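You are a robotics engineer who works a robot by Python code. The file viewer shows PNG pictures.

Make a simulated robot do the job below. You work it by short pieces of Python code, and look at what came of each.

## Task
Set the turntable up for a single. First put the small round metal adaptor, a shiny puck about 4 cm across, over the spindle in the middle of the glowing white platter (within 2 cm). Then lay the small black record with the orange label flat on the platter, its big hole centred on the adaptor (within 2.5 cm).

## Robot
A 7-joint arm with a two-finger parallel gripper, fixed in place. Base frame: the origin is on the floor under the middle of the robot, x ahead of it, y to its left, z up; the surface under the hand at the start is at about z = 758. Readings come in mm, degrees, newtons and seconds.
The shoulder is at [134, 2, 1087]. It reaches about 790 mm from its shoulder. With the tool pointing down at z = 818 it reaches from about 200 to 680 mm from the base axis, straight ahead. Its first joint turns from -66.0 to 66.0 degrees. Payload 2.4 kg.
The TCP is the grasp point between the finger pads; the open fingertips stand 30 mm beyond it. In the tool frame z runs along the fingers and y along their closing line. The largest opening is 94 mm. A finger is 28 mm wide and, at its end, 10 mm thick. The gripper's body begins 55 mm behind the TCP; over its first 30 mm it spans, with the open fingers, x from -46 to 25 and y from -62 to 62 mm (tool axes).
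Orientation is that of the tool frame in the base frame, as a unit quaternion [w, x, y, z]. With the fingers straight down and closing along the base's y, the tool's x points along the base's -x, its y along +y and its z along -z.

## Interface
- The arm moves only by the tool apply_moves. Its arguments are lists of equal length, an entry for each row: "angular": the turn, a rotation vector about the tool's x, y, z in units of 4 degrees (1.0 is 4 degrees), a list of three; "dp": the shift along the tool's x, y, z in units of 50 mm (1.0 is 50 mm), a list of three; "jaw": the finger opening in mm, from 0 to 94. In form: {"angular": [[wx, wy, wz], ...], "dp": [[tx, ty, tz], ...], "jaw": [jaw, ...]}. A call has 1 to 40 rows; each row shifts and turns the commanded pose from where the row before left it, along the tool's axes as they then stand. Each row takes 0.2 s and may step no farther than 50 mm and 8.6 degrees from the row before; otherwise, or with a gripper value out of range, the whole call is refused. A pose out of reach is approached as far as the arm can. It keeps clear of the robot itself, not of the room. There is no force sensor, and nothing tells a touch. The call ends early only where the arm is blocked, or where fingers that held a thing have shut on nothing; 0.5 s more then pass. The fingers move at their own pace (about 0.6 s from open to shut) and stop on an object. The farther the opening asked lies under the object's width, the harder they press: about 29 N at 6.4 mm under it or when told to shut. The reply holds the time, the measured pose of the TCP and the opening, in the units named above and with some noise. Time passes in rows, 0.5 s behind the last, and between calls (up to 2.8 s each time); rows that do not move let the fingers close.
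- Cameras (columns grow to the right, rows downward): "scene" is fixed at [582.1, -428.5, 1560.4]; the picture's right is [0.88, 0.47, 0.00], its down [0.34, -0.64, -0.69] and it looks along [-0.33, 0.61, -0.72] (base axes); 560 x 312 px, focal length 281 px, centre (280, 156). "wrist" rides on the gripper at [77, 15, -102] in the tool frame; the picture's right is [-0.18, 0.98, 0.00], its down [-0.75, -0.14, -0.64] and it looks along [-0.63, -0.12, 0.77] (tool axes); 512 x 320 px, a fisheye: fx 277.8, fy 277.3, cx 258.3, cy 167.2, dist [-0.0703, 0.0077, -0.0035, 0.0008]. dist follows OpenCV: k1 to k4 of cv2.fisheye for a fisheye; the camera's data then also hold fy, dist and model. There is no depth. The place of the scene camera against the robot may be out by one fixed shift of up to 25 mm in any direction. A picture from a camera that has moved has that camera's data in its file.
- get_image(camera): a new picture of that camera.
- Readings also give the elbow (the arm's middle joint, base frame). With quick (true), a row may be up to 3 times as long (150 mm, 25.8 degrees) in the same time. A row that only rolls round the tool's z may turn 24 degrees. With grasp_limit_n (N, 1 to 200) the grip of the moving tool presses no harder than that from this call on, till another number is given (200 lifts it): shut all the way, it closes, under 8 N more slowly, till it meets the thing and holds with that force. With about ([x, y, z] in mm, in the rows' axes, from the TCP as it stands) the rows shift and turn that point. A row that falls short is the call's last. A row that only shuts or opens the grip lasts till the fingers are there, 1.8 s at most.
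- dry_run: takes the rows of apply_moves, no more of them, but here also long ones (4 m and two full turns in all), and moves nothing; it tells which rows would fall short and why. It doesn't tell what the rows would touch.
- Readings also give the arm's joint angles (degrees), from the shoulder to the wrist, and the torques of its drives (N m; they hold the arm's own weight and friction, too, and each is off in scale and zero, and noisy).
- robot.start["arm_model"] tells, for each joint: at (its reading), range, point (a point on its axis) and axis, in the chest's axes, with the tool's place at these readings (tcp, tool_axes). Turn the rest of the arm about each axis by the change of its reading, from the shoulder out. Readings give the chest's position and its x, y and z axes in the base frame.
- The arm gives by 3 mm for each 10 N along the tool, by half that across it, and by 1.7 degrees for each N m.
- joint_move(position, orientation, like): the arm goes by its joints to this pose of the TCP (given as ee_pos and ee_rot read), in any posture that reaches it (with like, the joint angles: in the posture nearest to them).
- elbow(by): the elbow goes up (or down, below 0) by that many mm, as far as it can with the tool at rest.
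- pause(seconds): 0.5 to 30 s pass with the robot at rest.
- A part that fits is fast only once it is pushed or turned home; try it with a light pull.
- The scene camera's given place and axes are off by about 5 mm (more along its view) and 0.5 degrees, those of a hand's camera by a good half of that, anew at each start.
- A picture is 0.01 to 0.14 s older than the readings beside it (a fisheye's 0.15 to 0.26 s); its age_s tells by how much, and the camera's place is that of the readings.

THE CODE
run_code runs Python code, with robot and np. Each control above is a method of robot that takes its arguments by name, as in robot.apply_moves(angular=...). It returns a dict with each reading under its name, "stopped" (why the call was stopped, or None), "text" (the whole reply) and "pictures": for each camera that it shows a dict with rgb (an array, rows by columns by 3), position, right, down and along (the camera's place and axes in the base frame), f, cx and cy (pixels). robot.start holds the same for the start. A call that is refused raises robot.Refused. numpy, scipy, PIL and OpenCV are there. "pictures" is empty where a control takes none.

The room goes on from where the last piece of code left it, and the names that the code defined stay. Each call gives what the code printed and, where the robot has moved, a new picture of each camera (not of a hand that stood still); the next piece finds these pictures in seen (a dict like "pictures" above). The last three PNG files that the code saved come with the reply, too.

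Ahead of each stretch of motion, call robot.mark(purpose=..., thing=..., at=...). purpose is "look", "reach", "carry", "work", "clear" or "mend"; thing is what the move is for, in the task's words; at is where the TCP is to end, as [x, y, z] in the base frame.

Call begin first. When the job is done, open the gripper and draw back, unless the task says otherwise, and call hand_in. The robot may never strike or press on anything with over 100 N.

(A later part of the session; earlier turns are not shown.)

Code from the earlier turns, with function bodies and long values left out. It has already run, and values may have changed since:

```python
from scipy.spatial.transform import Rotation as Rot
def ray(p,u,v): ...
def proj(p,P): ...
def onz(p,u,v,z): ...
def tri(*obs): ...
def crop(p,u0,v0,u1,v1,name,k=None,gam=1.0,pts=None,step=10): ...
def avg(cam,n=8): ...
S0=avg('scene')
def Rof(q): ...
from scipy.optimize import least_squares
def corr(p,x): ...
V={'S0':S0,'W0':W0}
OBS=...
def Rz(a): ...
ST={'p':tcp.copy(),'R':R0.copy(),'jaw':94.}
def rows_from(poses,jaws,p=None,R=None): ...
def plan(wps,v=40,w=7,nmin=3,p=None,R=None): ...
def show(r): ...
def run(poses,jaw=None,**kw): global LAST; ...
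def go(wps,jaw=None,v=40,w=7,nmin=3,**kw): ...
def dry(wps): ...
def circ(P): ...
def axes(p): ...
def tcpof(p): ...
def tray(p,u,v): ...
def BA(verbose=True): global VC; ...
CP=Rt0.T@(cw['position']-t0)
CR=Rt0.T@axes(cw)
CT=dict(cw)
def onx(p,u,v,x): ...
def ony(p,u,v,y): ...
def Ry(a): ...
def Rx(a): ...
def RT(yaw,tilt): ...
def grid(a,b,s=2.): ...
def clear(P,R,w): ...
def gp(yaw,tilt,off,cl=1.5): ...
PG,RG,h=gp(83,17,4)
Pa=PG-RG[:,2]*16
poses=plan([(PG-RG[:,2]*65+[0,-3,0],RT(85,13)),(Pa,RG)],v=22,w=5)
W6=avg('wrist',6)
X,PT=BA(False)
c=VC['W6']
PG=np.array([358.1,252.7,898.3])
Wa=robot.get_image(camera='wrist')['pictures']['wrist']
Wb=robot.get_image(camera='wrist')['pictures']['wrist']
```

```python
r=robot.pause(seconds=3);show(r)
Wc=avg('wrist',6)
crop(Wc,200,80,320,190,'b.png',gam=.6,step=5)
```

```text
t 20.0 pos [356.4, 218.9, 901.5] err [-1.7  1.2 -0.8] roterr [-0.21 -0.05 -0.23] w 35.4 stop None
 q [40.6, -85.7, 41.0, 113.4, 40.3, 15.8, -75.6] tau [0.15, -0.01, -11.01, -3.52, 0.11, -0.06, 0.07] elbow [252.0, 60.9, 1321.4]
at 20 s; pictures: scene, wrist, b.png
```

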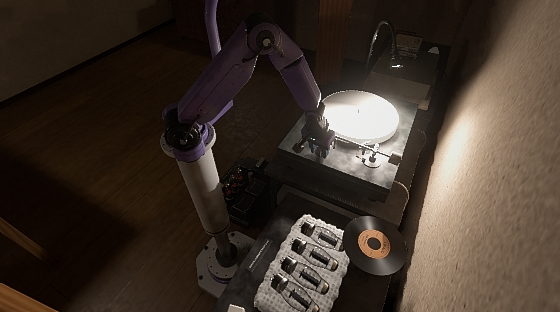

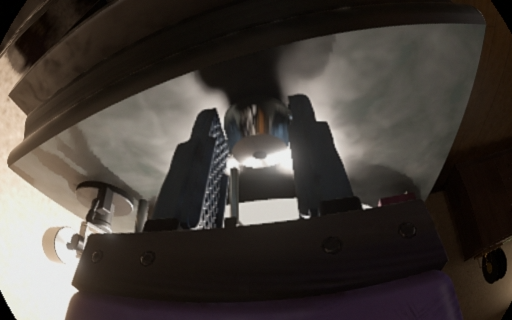

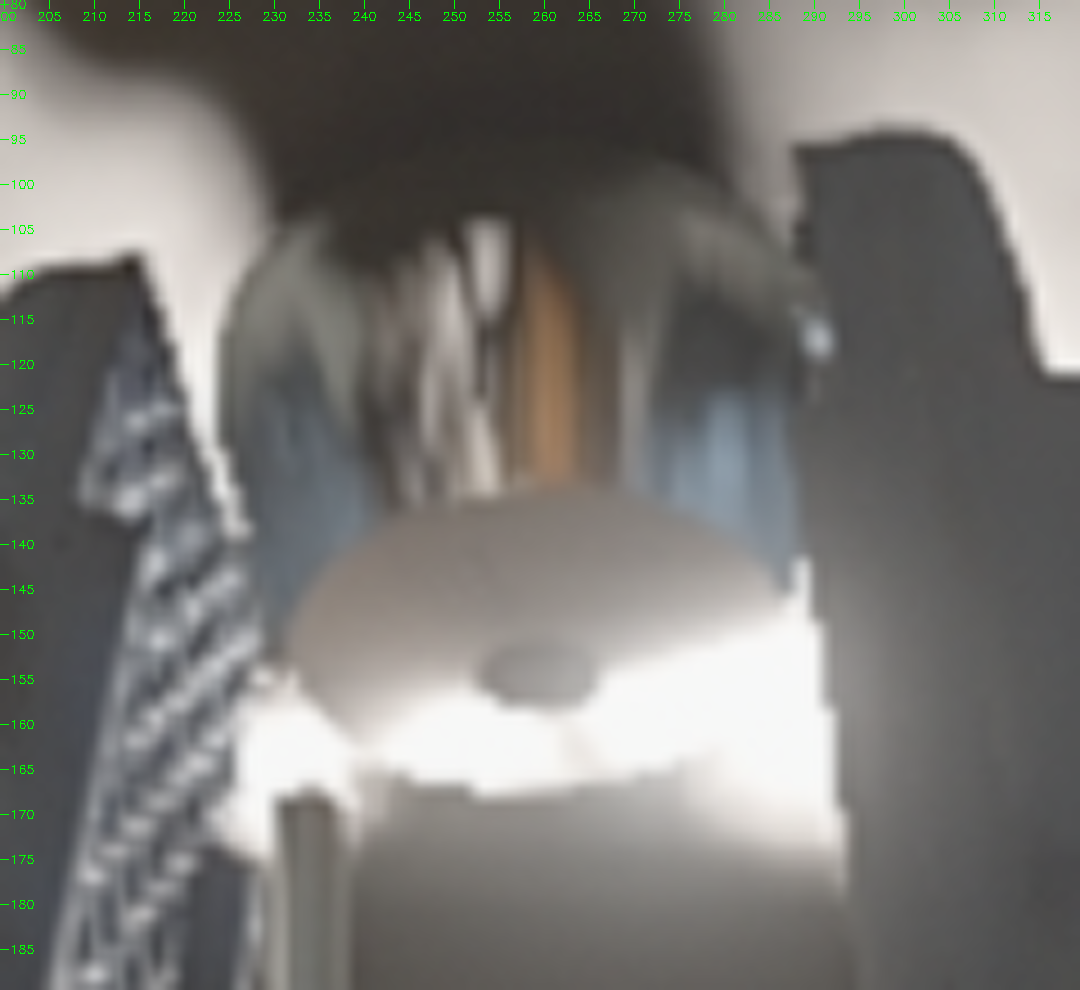

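```python
up=RG.T@[0,0,1.]
topc=[(231.3,152),(287.3,148),(257,167.5),(260,133.5),(240,138.5),(280,139),(240,163),(278,163)]
def puckfit(hole,topc,basec):
    def f(x):
        B=x[:3];n=Rot.from_rotvec([x[3],x[4],0]).apply(up);res=list((proj(CT,B+n*23.4)[0]-hole)*.5)
        for pts,hh,rr in((topc,21.7,14.05),(basec,0,18.55)):
            for a in pts:
                o,d=ray(CT,*a);C=B+n*hh;Q=o+d*((C-o)@n)/(d@n);res.append(np.linalg.norm(Q-C)-rr)
        return res+[x[3]*10,x[4]*10]
    o=least_squares(f,[-2,0,35,0,0]);print(o.x[:3].round(2),np.degrees(o.x[3:]).round(1),np.round(o.fun,2));return o.x[:3]
PB=puckfit((259.4,154.6),topc,[(224,122),(259,95.3),(231,104),(283,102.5)])
print(RG.T@[1.6,12.4,-33.4])
RC=RT(40,17);SP=PT['sp'].copy()
Ph=SP+[0,0,30]-RC@PB;print(Ph)
ST['p']=np.array([356.4,218.8,901.6])
poses=plan([([357,216,955],RG),([362,255,988],RT(76,17)),([372,340,986],RT(61,17)),(Ph,RC)],v=22,w=5)
print(len(poses),[min(clear(a,b,36).values()) for a,b in poses]);print(np.array([a+b@PB for a,b in poses]).round())
dry([(Ph,RC),(Ph-[0,0,32],RC)])
```

```text
[-1.52  0.57 36.11] [-1.1 -0.5] [-0.03  0.03 -0.16  0.03  0.05  0.08  0.08 -0.2  -0.32  0.24  0.1  -0.15  0.33 -0.11 -0.19 -0.1 ]
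[-2.19104574 -0.07689398 35.59597457]
[401.74218212 469.03964722 957.93254813]
17 [35.0, 32.8, 31.7, 33.3, 34.6, 33.8, 30.0, 29.5, 35.6, 49.7, 66.4, 84.1, 101.0, 116.4, 125.1, 132.3, 136.2]
[[357. 230. 876.]
 [357. 229. 892.]
 [358. 228. 913.]
 [359. 231. 931.]
 [362. 249. 948.]
 [365. 270. 954.]
 [368. 290. 954.]
 [371. 312. 953.]
 [374. 334. 953.]
 [378. 356. 952.]
 [382. 376. 950.]
 [387. 397. 946.]
 [392. 417. 942.]
 [398. 437. 937.]
 [404. 457. 931.]
 [408. 471. 926.]
 [411. 477. 924.]]
every row is in reach
at 20 s; pictures: scene, wrist
```

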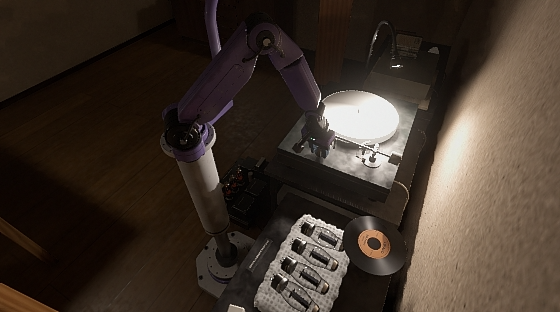

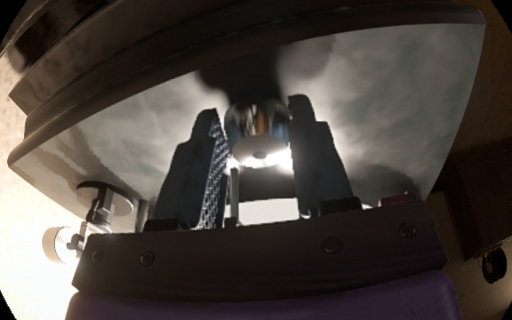

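```python
Ph=SP+[0,0,40]-RC@PB
robot.mark(purpose='carry',thing='metal adaptor',at=(SP-RC@PB).round().tolist())
r=go([([357,216,955],RG),([362,255,988],RT(76,17)),([372,340,988],RT(61,17)),(Ph,RC)],v=22,w=5)
W7=avg('wrist',6);S7=avg('scene',6)
print(tcpof(W7)[0],Ph)
crop(W7,0,0,512,320,'a.png',gam=1,k=3,step=20,pts=proj(corr(W7,X),list(PT.values())))
crop(W7,200,55,320,180,'b.png',gam=1.5,step=5,pts=proj(corr(W7,X),[SP,SP+[0,0,15]]))
crop(S7,330,75,385,125,'c.png',gam=1.5,step=5)
```

```text
t 24.0 pos [402.6, 469.4, 968.3] err [0.9 0.4 0.4] roterr [-0.25  0.13  0.08] w 23.6 stop stopped in row 17: the held thing left the tool; the commanded pose is now the measured one
 q [-6.4, -55.2, 49.5, 75.0, -9.5, 40.3, 27.9] tau [-0.07, -0.33, -13.97, -5.01, -0.23, -0.25, 0.09] elbow [249.8, 223.6, 1292.8]
[403.20446418 469.01262601 969.0712327 ] [401.74218212 469.03964722 967.93254813]
at 24 s; pictures: scene, wrist, a.png, b.png, c.png
```

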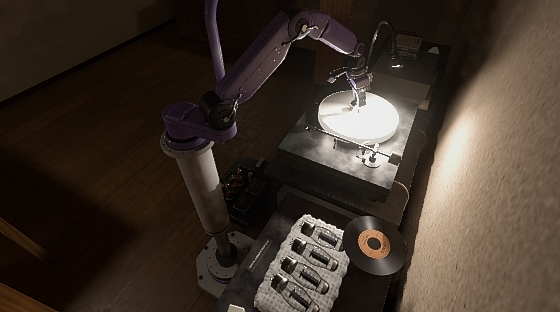

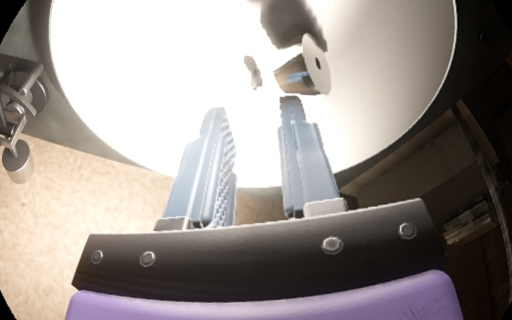

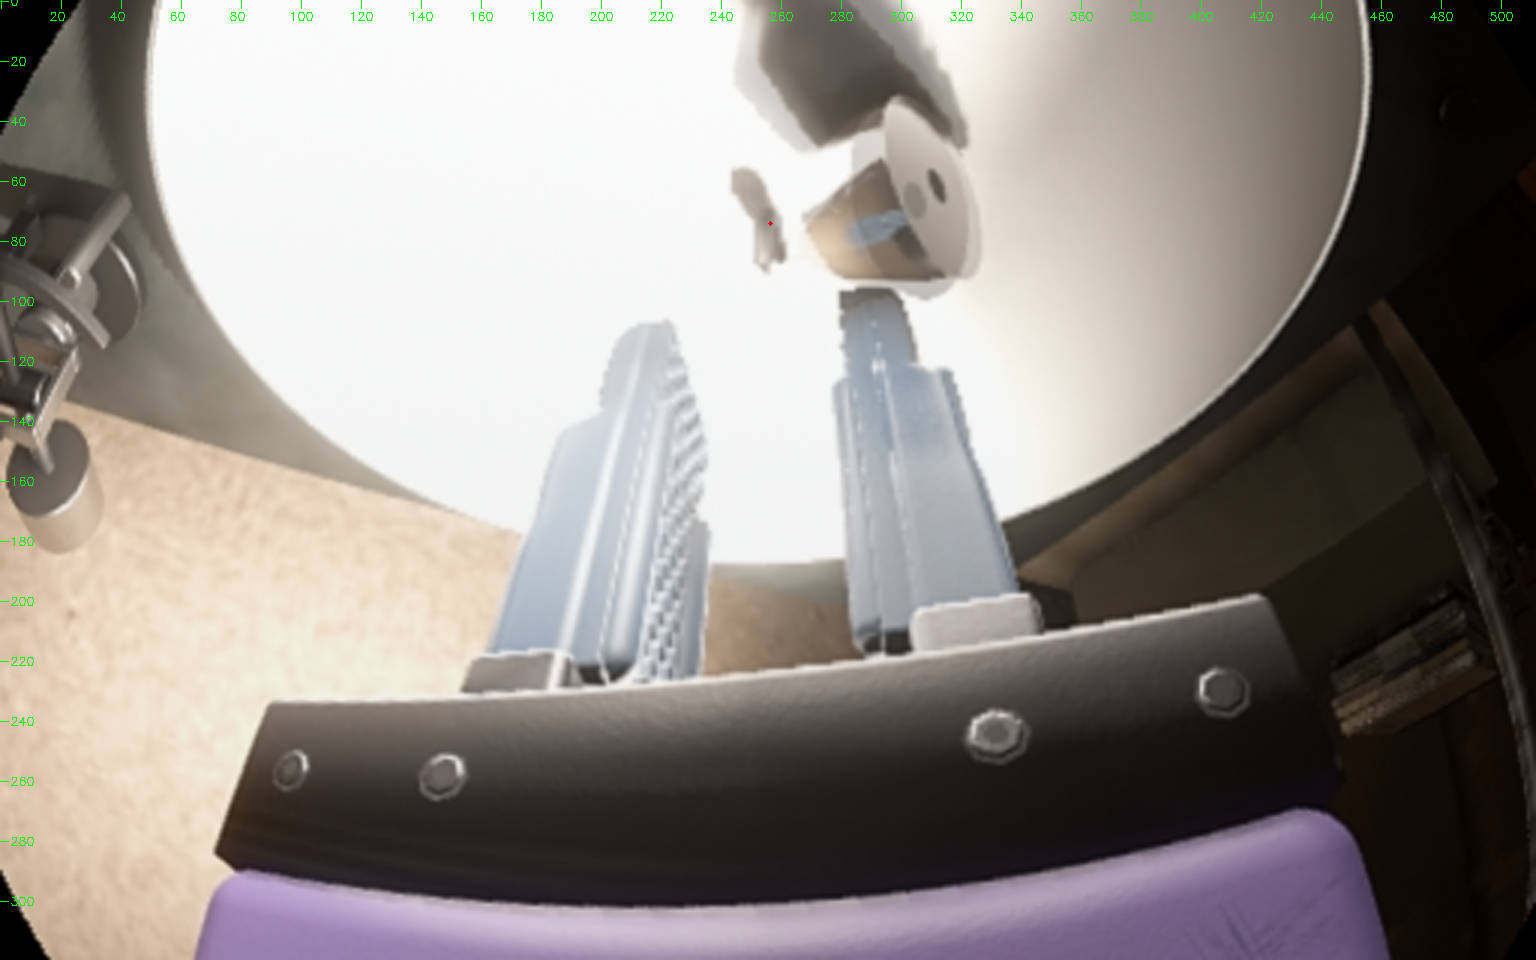

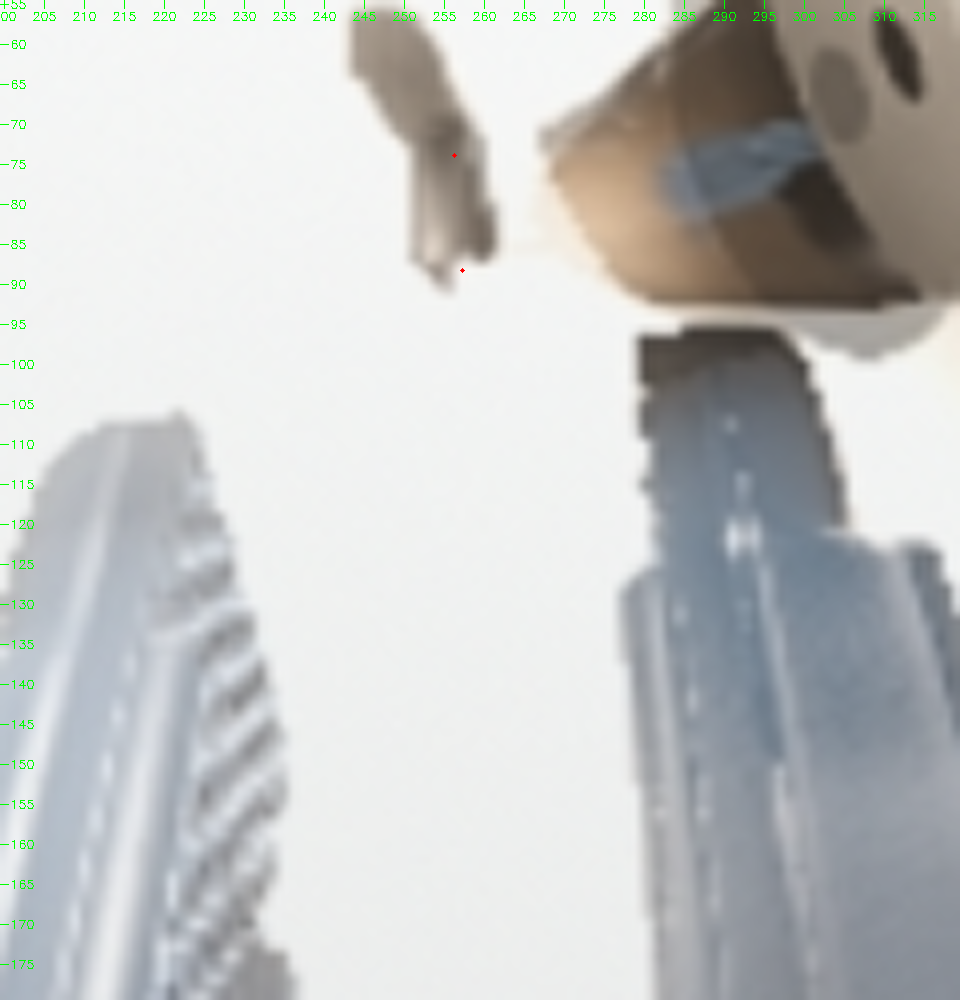

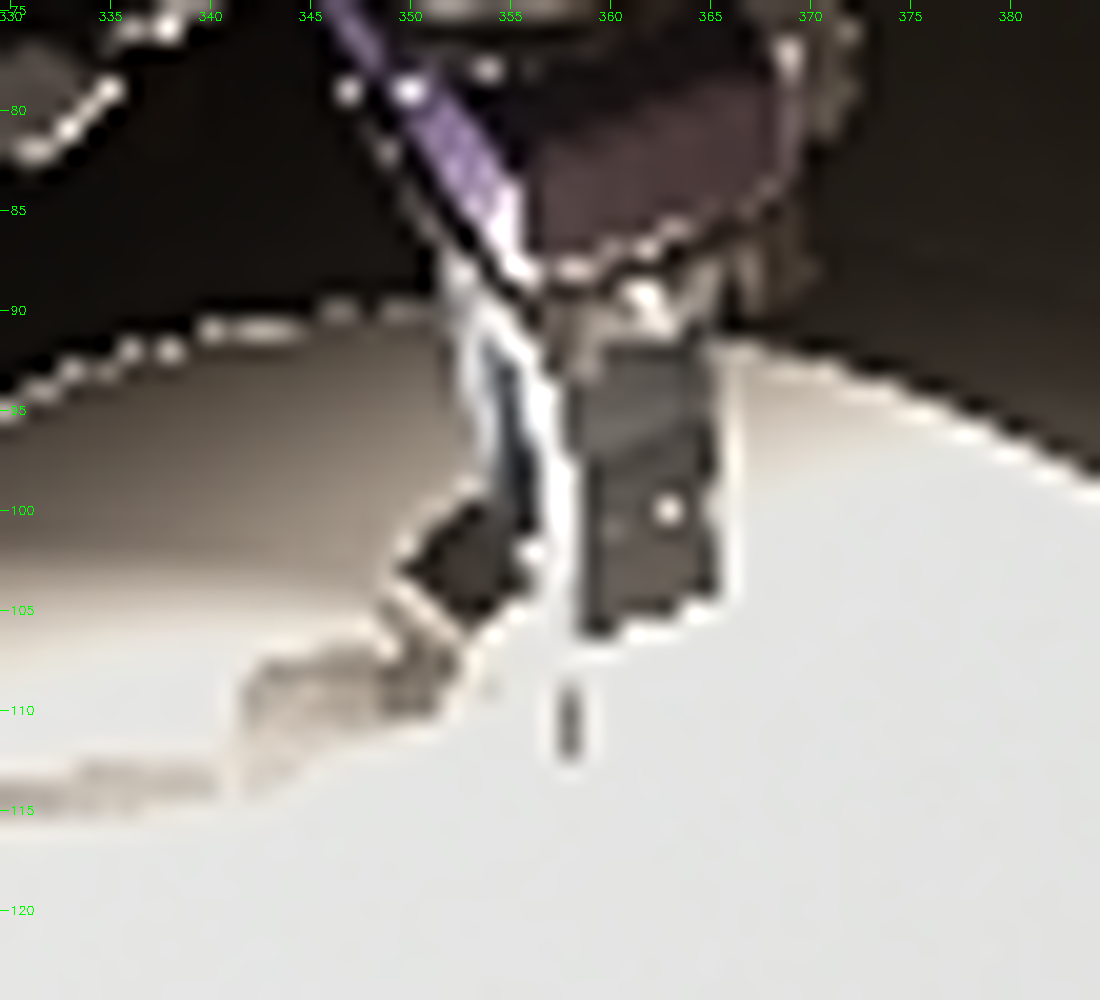

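```python
ST.update(p=np.array([402.8,469.2,968.6]),R=RC)
r=robot.pause(seconds=2);show(r)
W8=avg('wrist',6);S8=avg('scene',6)
print(tcpof(W8)[0])
crop(W8,0,0,512,320,'a.png',gam=1,k=3,step=20)
crop(S8,300,70,410,150,'c.png',gam=1,step=5)
```

```text
t 27.2 pos [402.3, 469.4, 968.3] err [-0.5  0.2 -0.3] roterr [-0.25  0.13  0.08] w 0.4 stop None
 q [-6.4, -55.2, 49.5, 75.0, -9.6, 40.3, 28.0] tau [0.08, -0.01, -13.67, -5.46, -0.12, -0.2, 0.06] elbow [249.8, 223.6, 1292.8]
[403.01109084 469.03360226 969.03667024]
at 27 s; pictures: scene, wrist, a.png, c.png
```

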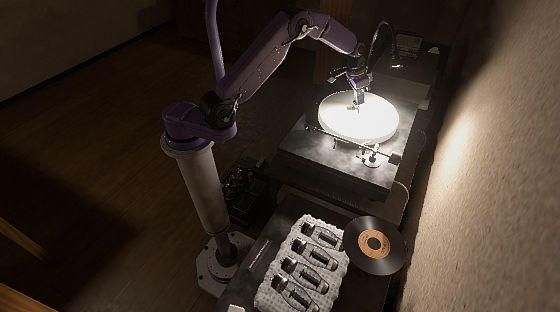

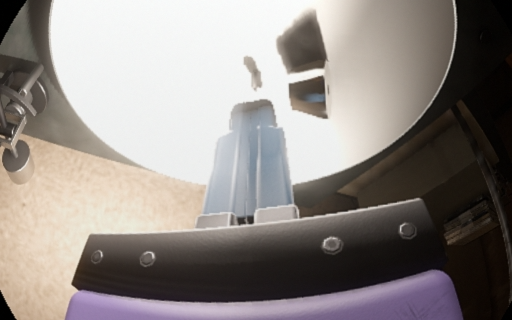

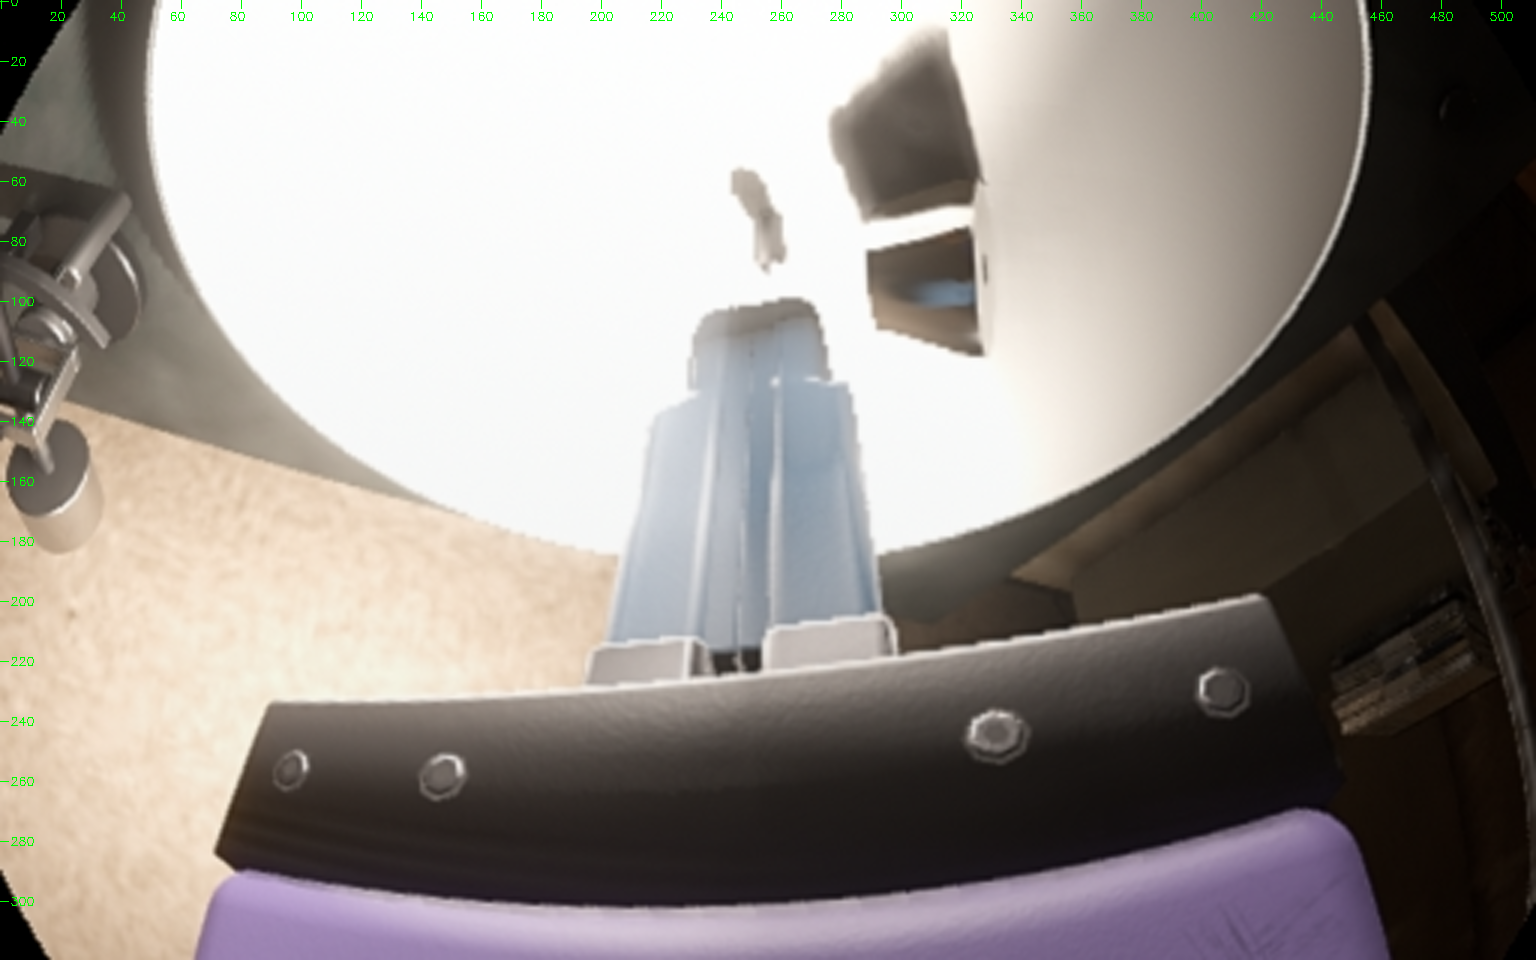

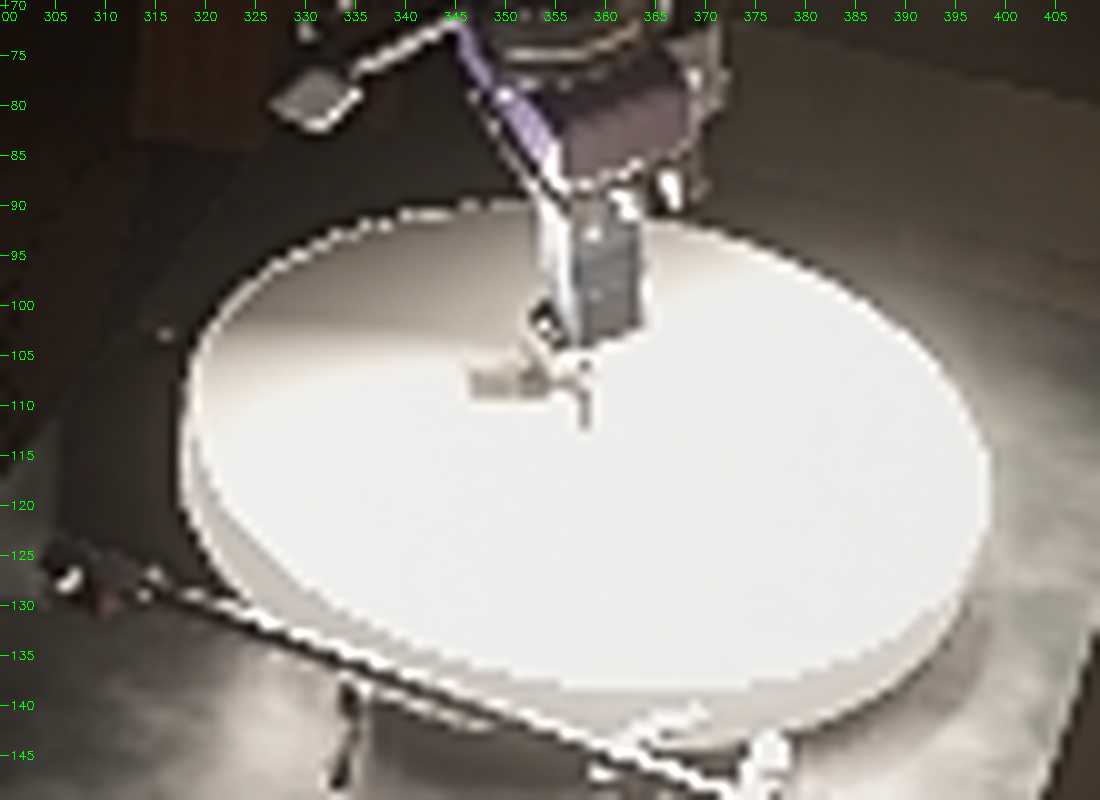

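```python
crop(W8,275,50,345,125,'a.png',gam=1.6,step=5)
crop(W8,238,52,272,96,'b.png',gam=2.5,step=2)
```

```text
at 27 s; pictures: a.png, b.png
```

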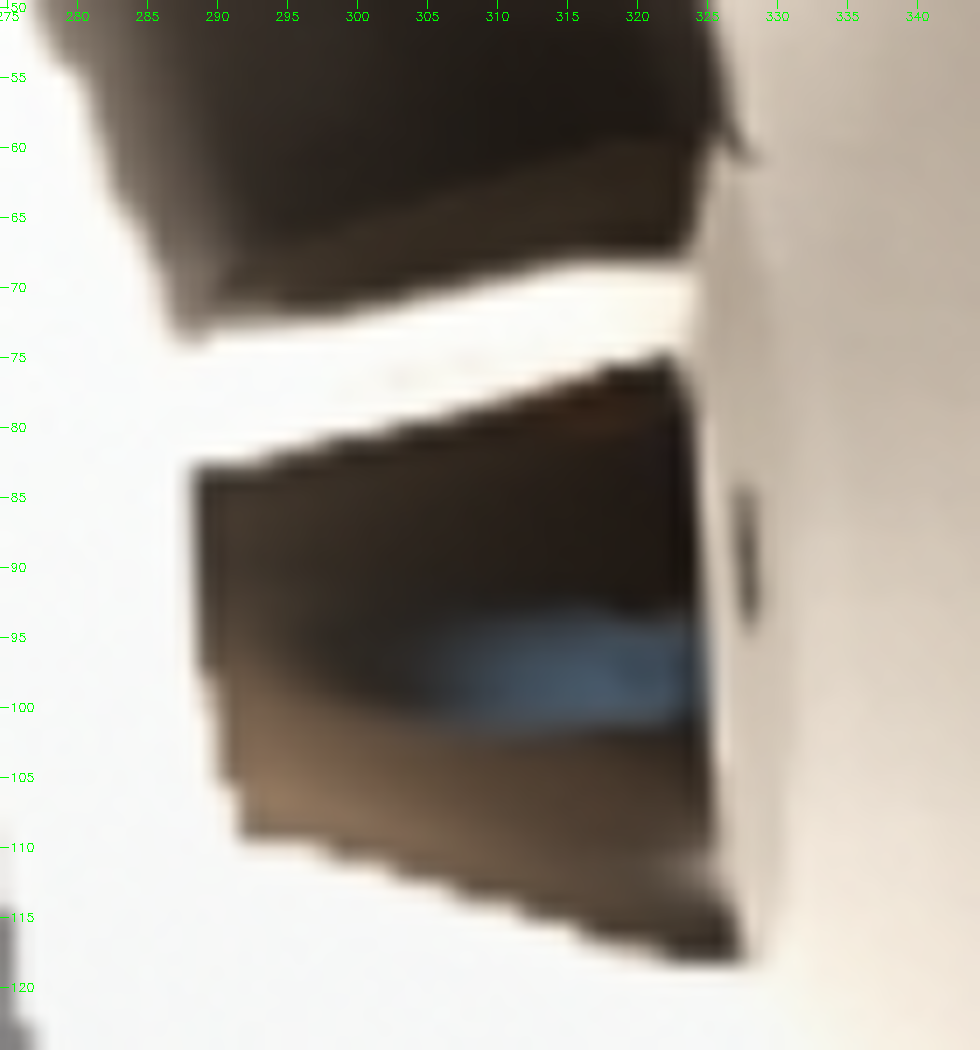

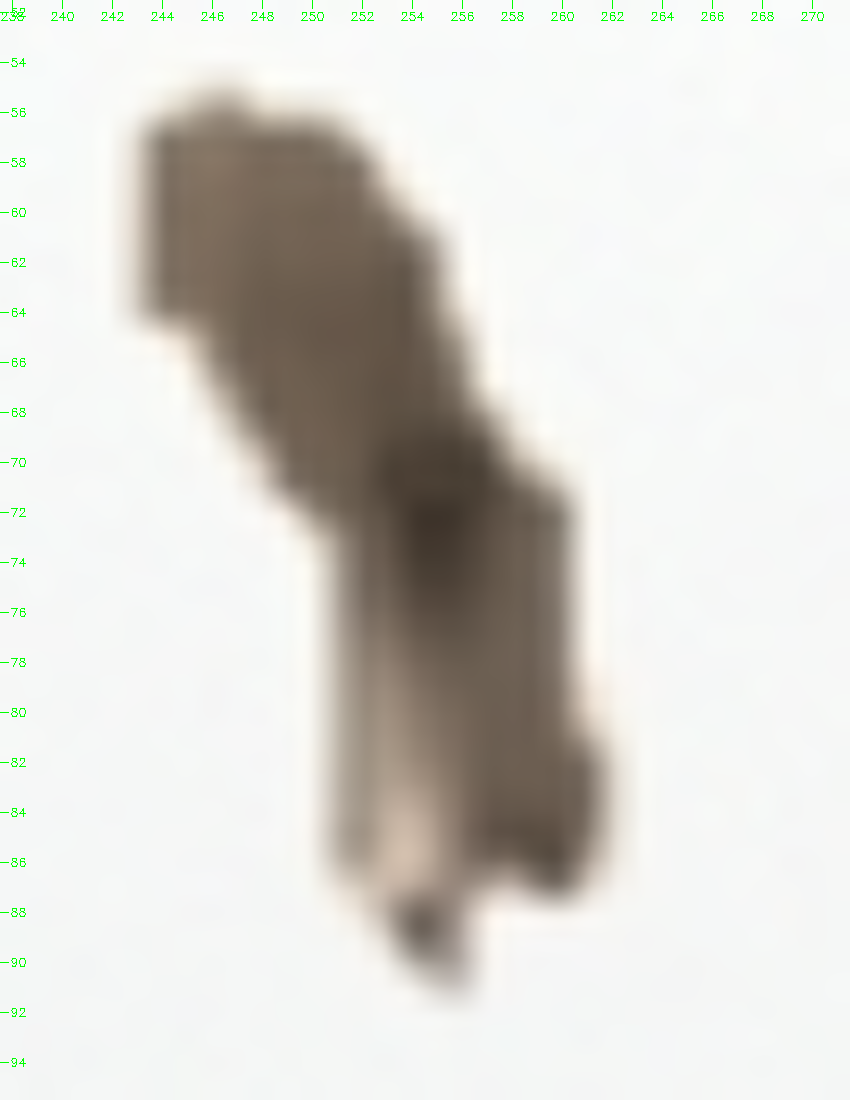

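```python
from scipy.ndimage import map_coordinates,gaussian_filter1d
V['W8']=W8;OBS['sp'].append(('W8',255.6,72.6))
X,PT=BA(False);print(X.round(2),PT['sp'])
def edgepts(p,C,r0,angs,half=8,sign=-1,ch=None,minc=8):
    g=p['rgb'].astype(float);g=g.mean(2) if ch is None else g@np.array(ch);out=[]
    for a in angs:
        rr=np.arange(r0-half,r0+half,.1);P=C+np.outer(rr,[np.cos(np.radians(a)),np.sin(np.radians(a)),0]);uv=proj(p,P)
        if uv.min()<1 or uv[:,0].max()>g.shape[1]-2 or uv[:,1].max()>g.shape[0]-2: continue
        v=map_coordinates(g,[uv[:,1],uv[:,0]],order=3);d=sign*gaussian_filter1d(v,4,order=1);i=d.argmax()
        if d[i]*10>minc and 5<i<len(d)-5: out.append(uv[i])
    return np.array(out)
def rcirc(P,tol=.6):
    P=np.array(P);m=np.ones(len(P),bool)
    for t in(5,3,2,1,tol,tol):
        c,rr,sd=circ(P[m]);m=np.abs(np.linalg.norm(P[:,:2]-c,axis=1)-rr)<max(t,tol)
    return c,rr,sd,int(m.sum())
E8=edgepts(VC['W8'],PT['sp'],153,range(0,360,3));E4=edgepts(VC['W4'],PT['sp'],153,range(-55,185,3));E0=edgepts(VC['W0'],PT['sp'],153,range(-60,145,3))
for z in(891,893,895,897):
    print(z,*[rcirc([onz(VC[k],*a,z) for a in E]) for k,E in(('W8',E8),('W4',E4),('W0',E0))],onz(VC['W8'],255.6,72.6,z).round(1))
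c=VC['W8'];print('tcp',c['position']-axes(c)@CR.T@CP)
```

```text
[-13.78  -4.23  -3.31   0.02  -0.57   0.3    0.87  -1.87   6.96  -0.17   0.05  -0.3 ] [410.18373887 476.78971725 893.97997114]
891 (array([412.01, 478.58]), np.float64(153.9), np.float64(0.27), 62) (array([410.93, 478.29]), np.float64(153.39), np.float64(0.24), 39) (array([412.39, 478.43]), np.float64(153.2), np.float64(0.27), 40) [412.  477.9 891. ]
893 (array([410.75, 477.76]), np.float64(151.82), np.float64(0.26), 62) (array([410.24, 476.91]), np.float64(152.1), np.float64(0.24), 39) (array([411.07, 477.34]), np.float64(152.43), np.float64(0.27), 40) [410.7 477.1 893. ]
895 (array([409.48, 476.93]), np.float64(149.74), np.float64(0.26), 62) (array([409.56, 475.53]), np.float64(150.8), np.float64(0.23), 39) (array([409.75, 476.24]), np.float64(151.67), np.float64(0.26), 40) [409.5 476.3 895. ]
897 (array([408.22, 476.11]), np.float64(147.66), np.float64(0.26), 62) (array([408.88, 474.15]), np.float64(149.51), np.float64(0.23), 39) (array([408.43, 475.15]), np.float64(150.91), np.float64(0.26), 40) [408.2 475.5 897. ]
tcp [403.27999652 469.3960329  969.39275349]
at 27 s; pictures: none, as the robot has not moved
```

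```python
SP=np.array([411.,477.6,892.5])
def ring(C,n,rr,N=720):
    a=np.cross(n,[0.1,0,1.]);a/=np.linalg.norm(a);b=np.cross(n,a);t=np.linspace(0,2*np.pi,N);return C+rr*(np.outer(np.cos(t),a)+np.outer(np.sin(t),b))
def ax(az,el): return np.array([np.cos(np.radians(az))*np.cos(np.radians(el)),np.sin(np.radians(az))*np.cos(np.radians(el)),np.sin(np.radians(el))])
c=VC['W8']
def f(x):
    B=x[:3];n=ax(x[3],x[4]);res=list(proj(c,B)[0]-[327.8,89.4])
    u=proj(c,ring(B,n,18.55));res+=[np.linalg.norm(u-a,axis=1).min() for a in[(326,59.3),(328,118.5),(324.4,90),(331.5,88),(325.3,105),(323.8,70)]]
    u=proj(c,ring(B+n*21.7,n,14.05));res+=[np.linalg.norm(u-a,axis=1).min() for a in[(293,109.5),(288,84),(290.3,103),(290.5,67)]]
    res.append((B[2]-(892.5+18.55*np.cos(np.radians(x[4]))+3*max(0,-np.sin(np.radians(x[4])))))*2)
    return res
o=least_squares(f,[390,520,911,-50,-10],diff_step=1e-4,x_scale=1);print(o.x.round(1),np.round(o.fun,1))
from scipy.optimize import minimize
o=minimize(lambda x:np.sum(np.square(f(x))),o.x,method='Nelder-Mead',options=dict(maxiter=3000,initial_simplex=np.vstack([o.x,o.x+np.diag([1,1,1,3,3])])));print(o.x.round(1),np.round(f(o.x),1))
B=o.x[:3];AZ,EL=o.x[3:];n=ax(AZ,EL)
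crop(W8,275,50,345,125,'a.png',gam=1,step=5,pts=np.vstack([proj(c,ring(B,n,18.55,40)),proj(c,ring(B+n*21.7,n,14.05,40))]))
cS=corr(S8,X);crop(S8,340,90,375,120,'b.png',gam=1,step=5,pts=np.vstack([proj(cS,ring(B,n,18.55,30)),proj(cS,ring(B+n*21.7,n,14.05,30))]))
```

```text
[387.5 514.4 911.3 -43.9 -16.6] [-0.1 -0.9  0.2  0.6  0.4  0.8  0.3  0.1  0.   0.4  0.1  1.3  0.4]
[387.5 514.5 911.3 -43.9 -16.7] [-0.1 -0.9  0.2  0.6  0.4  0.8  0.4  0.1  0.   0.4  0.1  1.3  0.4]
at 27 s; pictures: a.png, b.png
```

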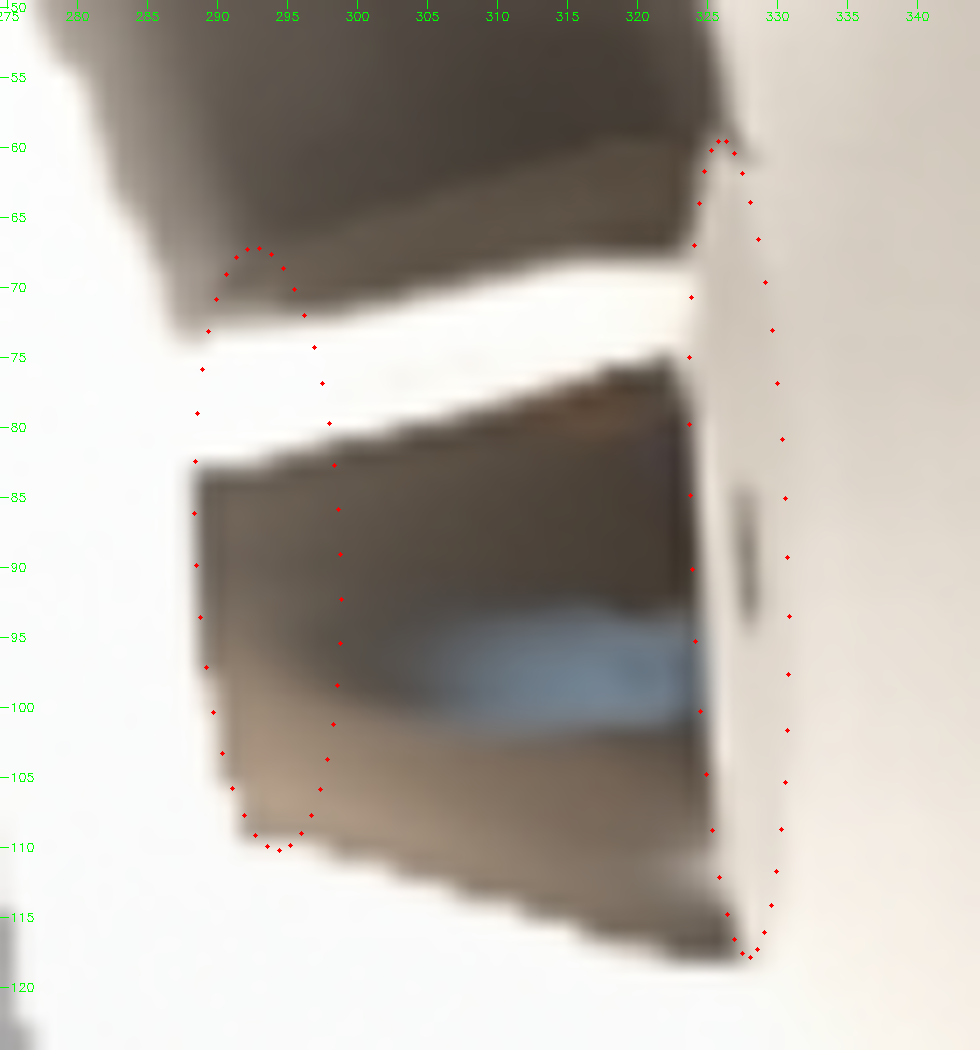

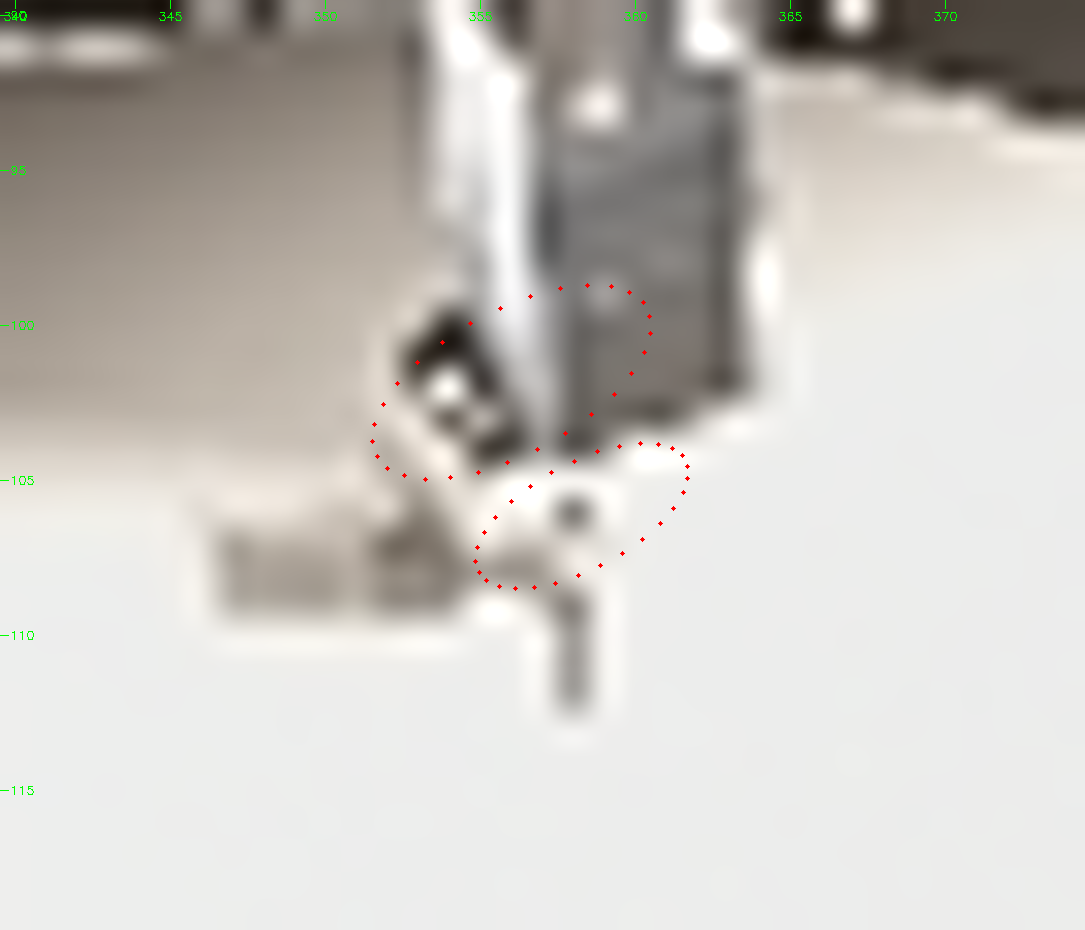

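```python
def hand(w):
    Bx=[([-14,w/2,0],[14,w/2+10,30]),([-15,w/2-2,-55],[15,w/2+15,2])];Bx+=[([a[0],-b[1],a[2]],[b[0],-a[1],b[2]]) for a,b in Bx]
    F=np.vstack([grid(a,b,4) for a,b in Bx]);Bd=np.vstack([grid(a,b,8) for a,b in[([-46,-62,-110],[25,62,-55]),([-45,-45,-240],[45,45,-110]),([62,0,-120],[95,30,-88])]])
    return F,Bd
LAMP=np.array([490,590,1055.])
def chk(poses,w):
    F,Bd=hand(w);o=[]
    for P,R in poses:
        a=F@R.T+P;b=Bd@R.T+P;L=np.array([LAMP+[0,0,t] for t in range(0,120,15)])
        o.append([a[:,2].min(),b[:,2].min(),min(np.linalg.norm(b-l,axis=1).min() for l in L)])
    print(np.array(o).round().T)
AZ,EL=-45.5,-14.5;n=ax(AZ,EL);C=B+1.5*n
R5=RT(AZ,-59);CTL=np.array([1.,0,24]);P5=C-R5@CTL
ST.update(p=np.array([403.2,469.4,969.2]))
poses=plan([(P5+[4,-4,42],RT(-30,-46)),(P5+[0,0,22],R5)],v=25,w=7.5);print(len(poses),P5);chk(poses+[(P5,R5)],54)
R6=RT(0,45.5);P6=SP+[0,0,30]-R6@CTL
dry(poses+[(P5,R5),(P5+[0,0,25],R5),(P6,R6),(P6-[0,0,15],R6)])
print('lamp',tri((corr(S0,X),396,66),(VC['W0'],474,199)))
```

```text
17 [403.33351867 498.38501118 922.44705207]
[[ 936.  935.  934.  934.  933.  931.  930.  929.  929.  929.  930.  931.  933.  931.  925.  919.  917.  895.]
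 [1014. 1014. 1014. 1014. 1011. 1005.  999.  993.  988.  983.  978.  974.  970.  962.  948.  938.  933.  911.]
 [ 114.  107.   94.   82.   71.   63.   58.   58.   62.   65.   67.   66.   66.   72.   83.   92.   96.  101.]]
every row is in reach
lamp (array([ 486. ,  584.5, 1054.2]), [0.7, 0.7])
at 27 s; pictures: scene, wrist
```

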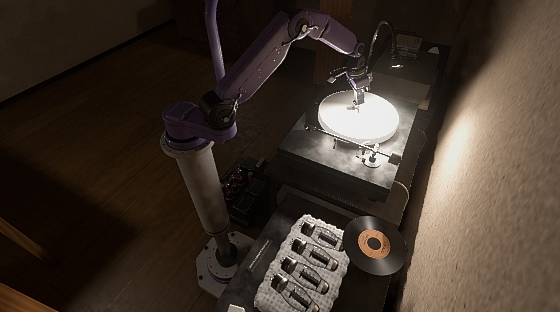

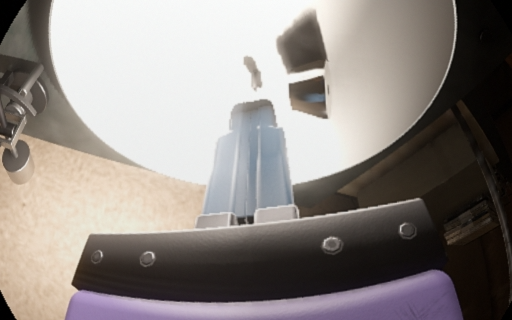

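```python
LAMP=np.array([486,585,1055.])
poses=plan([([392,462,972],RT(-8,-14)),(P5+[-2,-10,43],RT(-37,-47)),(P5+[0,0,22],R5)],v=25,w=7.5);chk(poses,54)
robot.mark(purpose='mend',thing='metal adaptor',at=P5.round().tolist())
r=run(poses,jaw=54,grasp_limit_n=15)
W9=avg('wrist',6);S9=avg('scene',6)
print(tcpof(W9)[0],ST['p'])
c=corr(W9,X)
crop(W9,205,85,315,235,'a.png',gam=1.3,step=5,pts=np.vstack([proj(c,ring(B,n,18.55,40)),proj(c,ring(B+n*21.7,n,14.05,40)),proj(c,[SP,SP+[0,0,16]])]))
```

```text
[[ 937.  937.  937.  938.  939.  939.  939.  939.  939.  938.  937.  936.  935.  935.  935.  928.  921.  917.]
 [1015. 1016. 1018. 1020. 1022. 1021. 1019. 1016. 1013. 1006.  999.  992.  984.  976.  969.  953.  940.  933.]
 [ 110.  107.  100.   92.   85.   78.   73.   71.   74.   80.   81.   80.   77.   74.   75.   81.   88.   92.]]
t 31.1 pos [403.6, 498.2, 943.4] err [ 0.3 -0.2 -1. ] roterr [-0.25  0.24 -0.01] w 54.5 stop None
 q [-17.3, -23.3, 72.8, 52.9, 62.0, 75.5, 57.2] tau [-0.16, 0.13, -15.24, -5.15, 0.95, 0.44, 0.08] elbow [346.9, 225.5, 1183.2]
[403.24520655 498.74478004 943.52816479] [403.33351867 498.38501118 944.44705207]
at 31 s; pictures: scene, wrist, a.png
```

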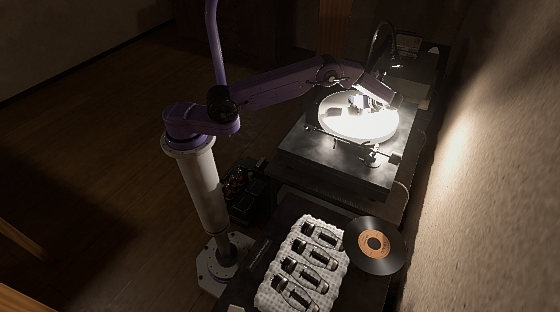

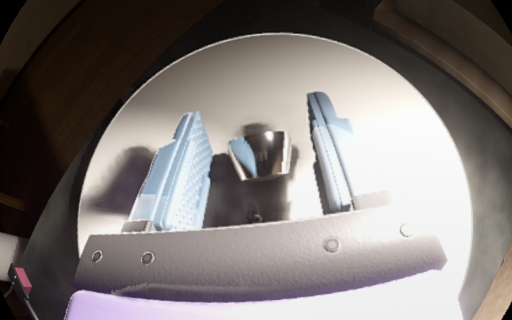

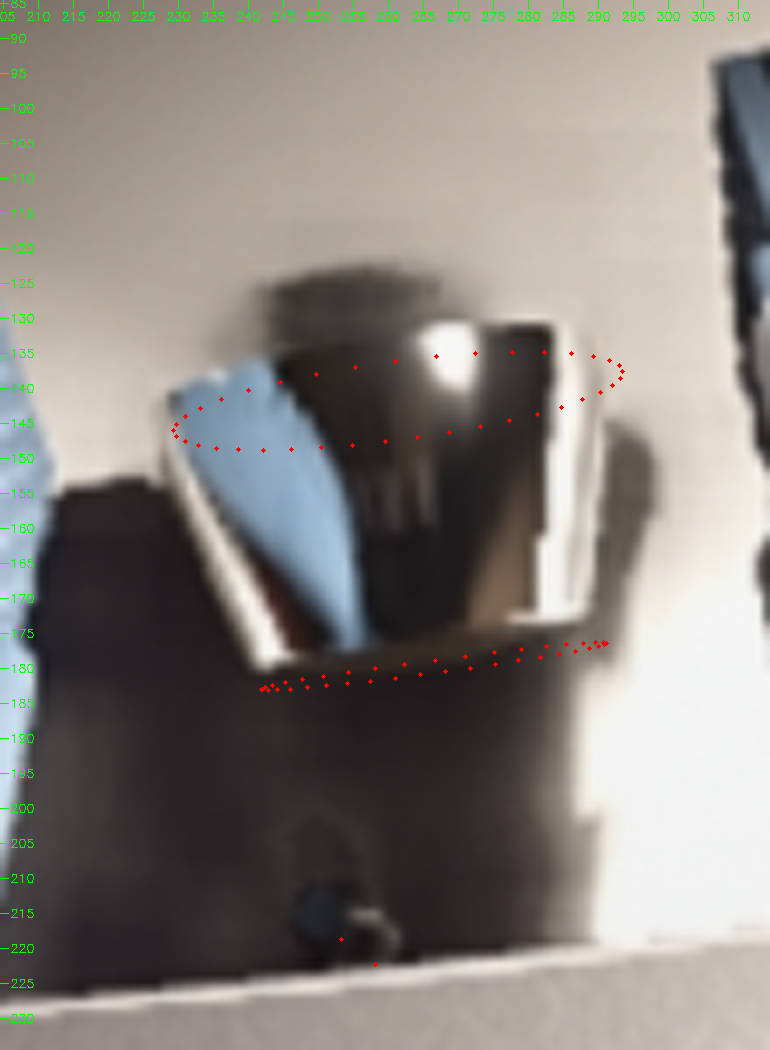

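```python
def locate(W,angs,half=8,name=None,r0=152.4):
    c=corr(W,X);E=edgepts(c,SP,r0,angs,half=half);D=np.array([ray(c,*a)[1] for a in E])
    def f(d):
        o=c['position']+d;P=o+D*((SP[2]-o[2])/D[:,2])[:,None];return np.linalg.norm(P[:,:2]-SP[:2],axis=1)-r0
    o=least_squares(f,[0,0,0.],loss='soft_l1',f_scale=.3);o=least_squares(f,o.x,loss='cauchy',f_scale=.3);m=np.abs(o.fun)<.7
    c['position']=c['position']+o.x;t=c['position']-axes(c)@CR.T@CP
    print('shift',o.x.round(2),'n',m.sum(),len(m),'sd',o.fun[m].std().round(2),'tcp',t.round(1))
    if name: crop(W,0,0,512,320,name,k=2,step=40,pts=E[m])
    return c,t
c9,t9=locate(W9,range(20,260,2),name='a.png')
crop(W9,205,85,315,235,'b.png',gam=1.0,step=5,pts=np.vstack([proj(c9,ring(B,n,18.55,40)),proj(c9,ring(B+n*21.7,n,14.05,40)),proj(c9,[SP,SP+[0,0,16]])]))
```

```text
shift [ 4.37 -1.32  1.39] n 102 109 sd 0.23 tcp [407.7 497.4 944.9]
at 31 s; pictures: a.png, b.png
```

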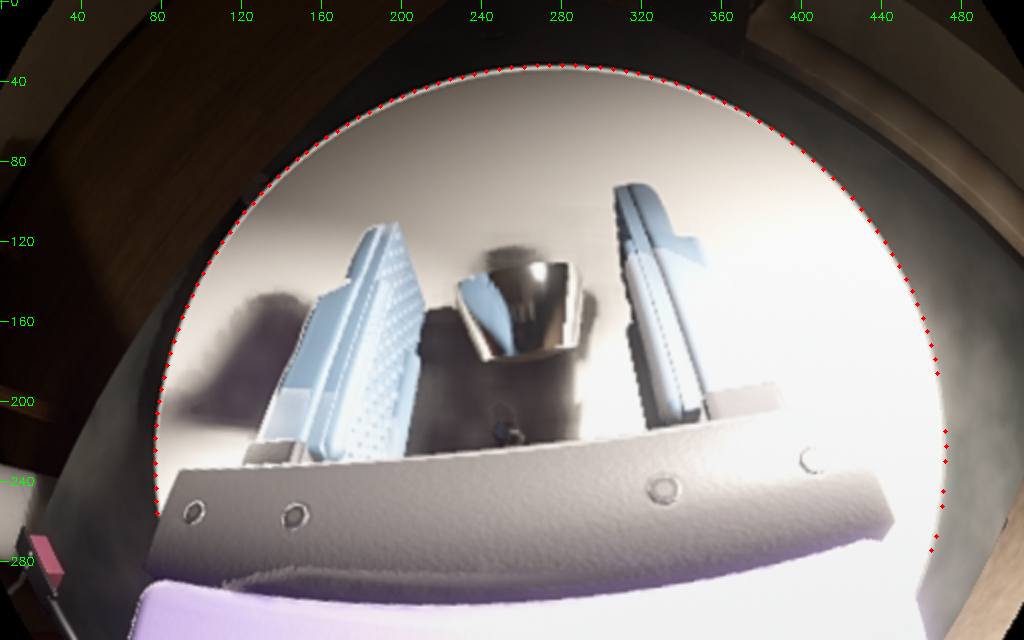

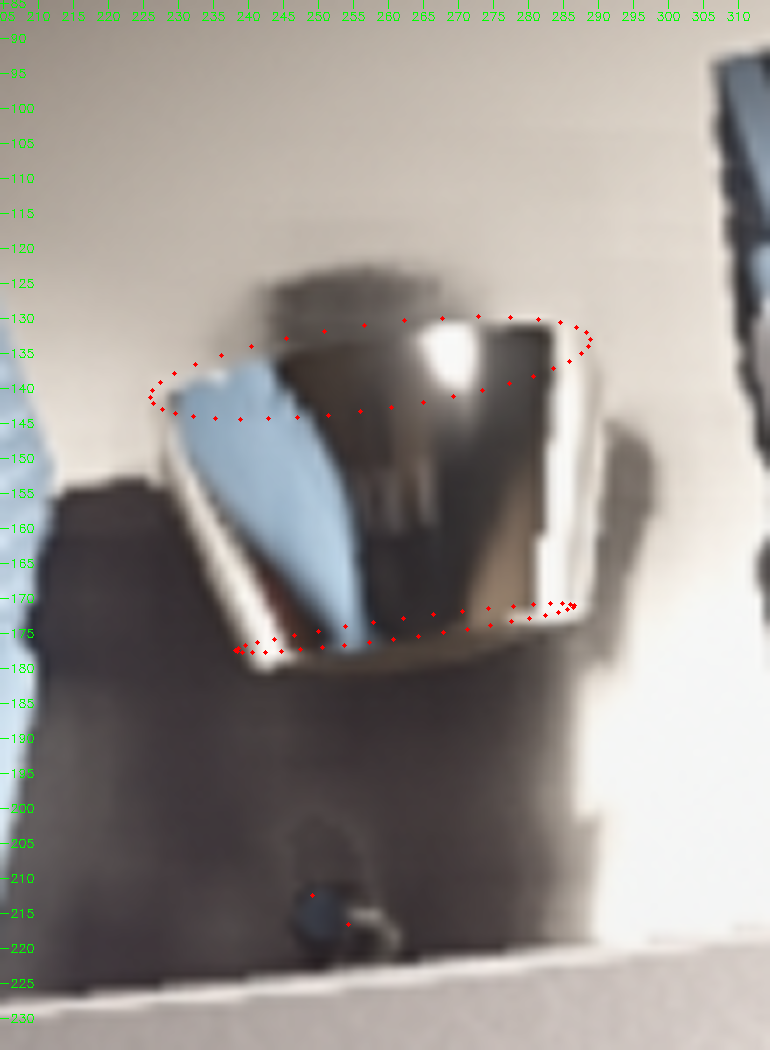

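```python
ST['p']=np.array([403.4,498.4,943.6])
P5c=ST['p']+[-2,1,-22]
r=go([(P5c,R5)],jaw=48,v=15)
r=run([(P5c,R5)],jaw=0,grasp_limit_n=15)
W10=avg('wrist',4)
crop(W10,205,85,315,195,'a.png',gam=1,step=5,pts=np.vstack([proj(CT,ring(CTL-1.5*R5.T@n,R5.T@n,18.55,40)),proj(CT,ring(CTL+20.2*R5.T@n,R5.T@n,14.05,40))]))
```

```text
t 32.5 pos [400.6, 498.8, 921.2] err [-0.8 -0.6 -0.4] roterr [-0.1   0.35 -0.08] w 49.3 stop None
 q [-17.8, -22.9, 75.7, 51.9, 62.6, 74.5, 55.5] tau [0.39, -0.17, -14.08, -4.03, 0.74, 0.24, 0.05] elbow [346.0, 227.2, 1165.2]
t 33.7 pos [400.5, 498.7, 921.2] err [-0.9 -0.7 -0.4] roterr [-0.1   0.35 -0.08] w 36.7 stop None
 q [-17.8, -22.9, 75.7, 51.9, 62.6, 74.5, 55.5] tau [0.19, -0.03, -14.86, -4.77, 0.9, 0.4, 0.06] elbow [346.0, 227.2, 1165.2]
at 34 s; pictures: scene, wrist, a.png
```

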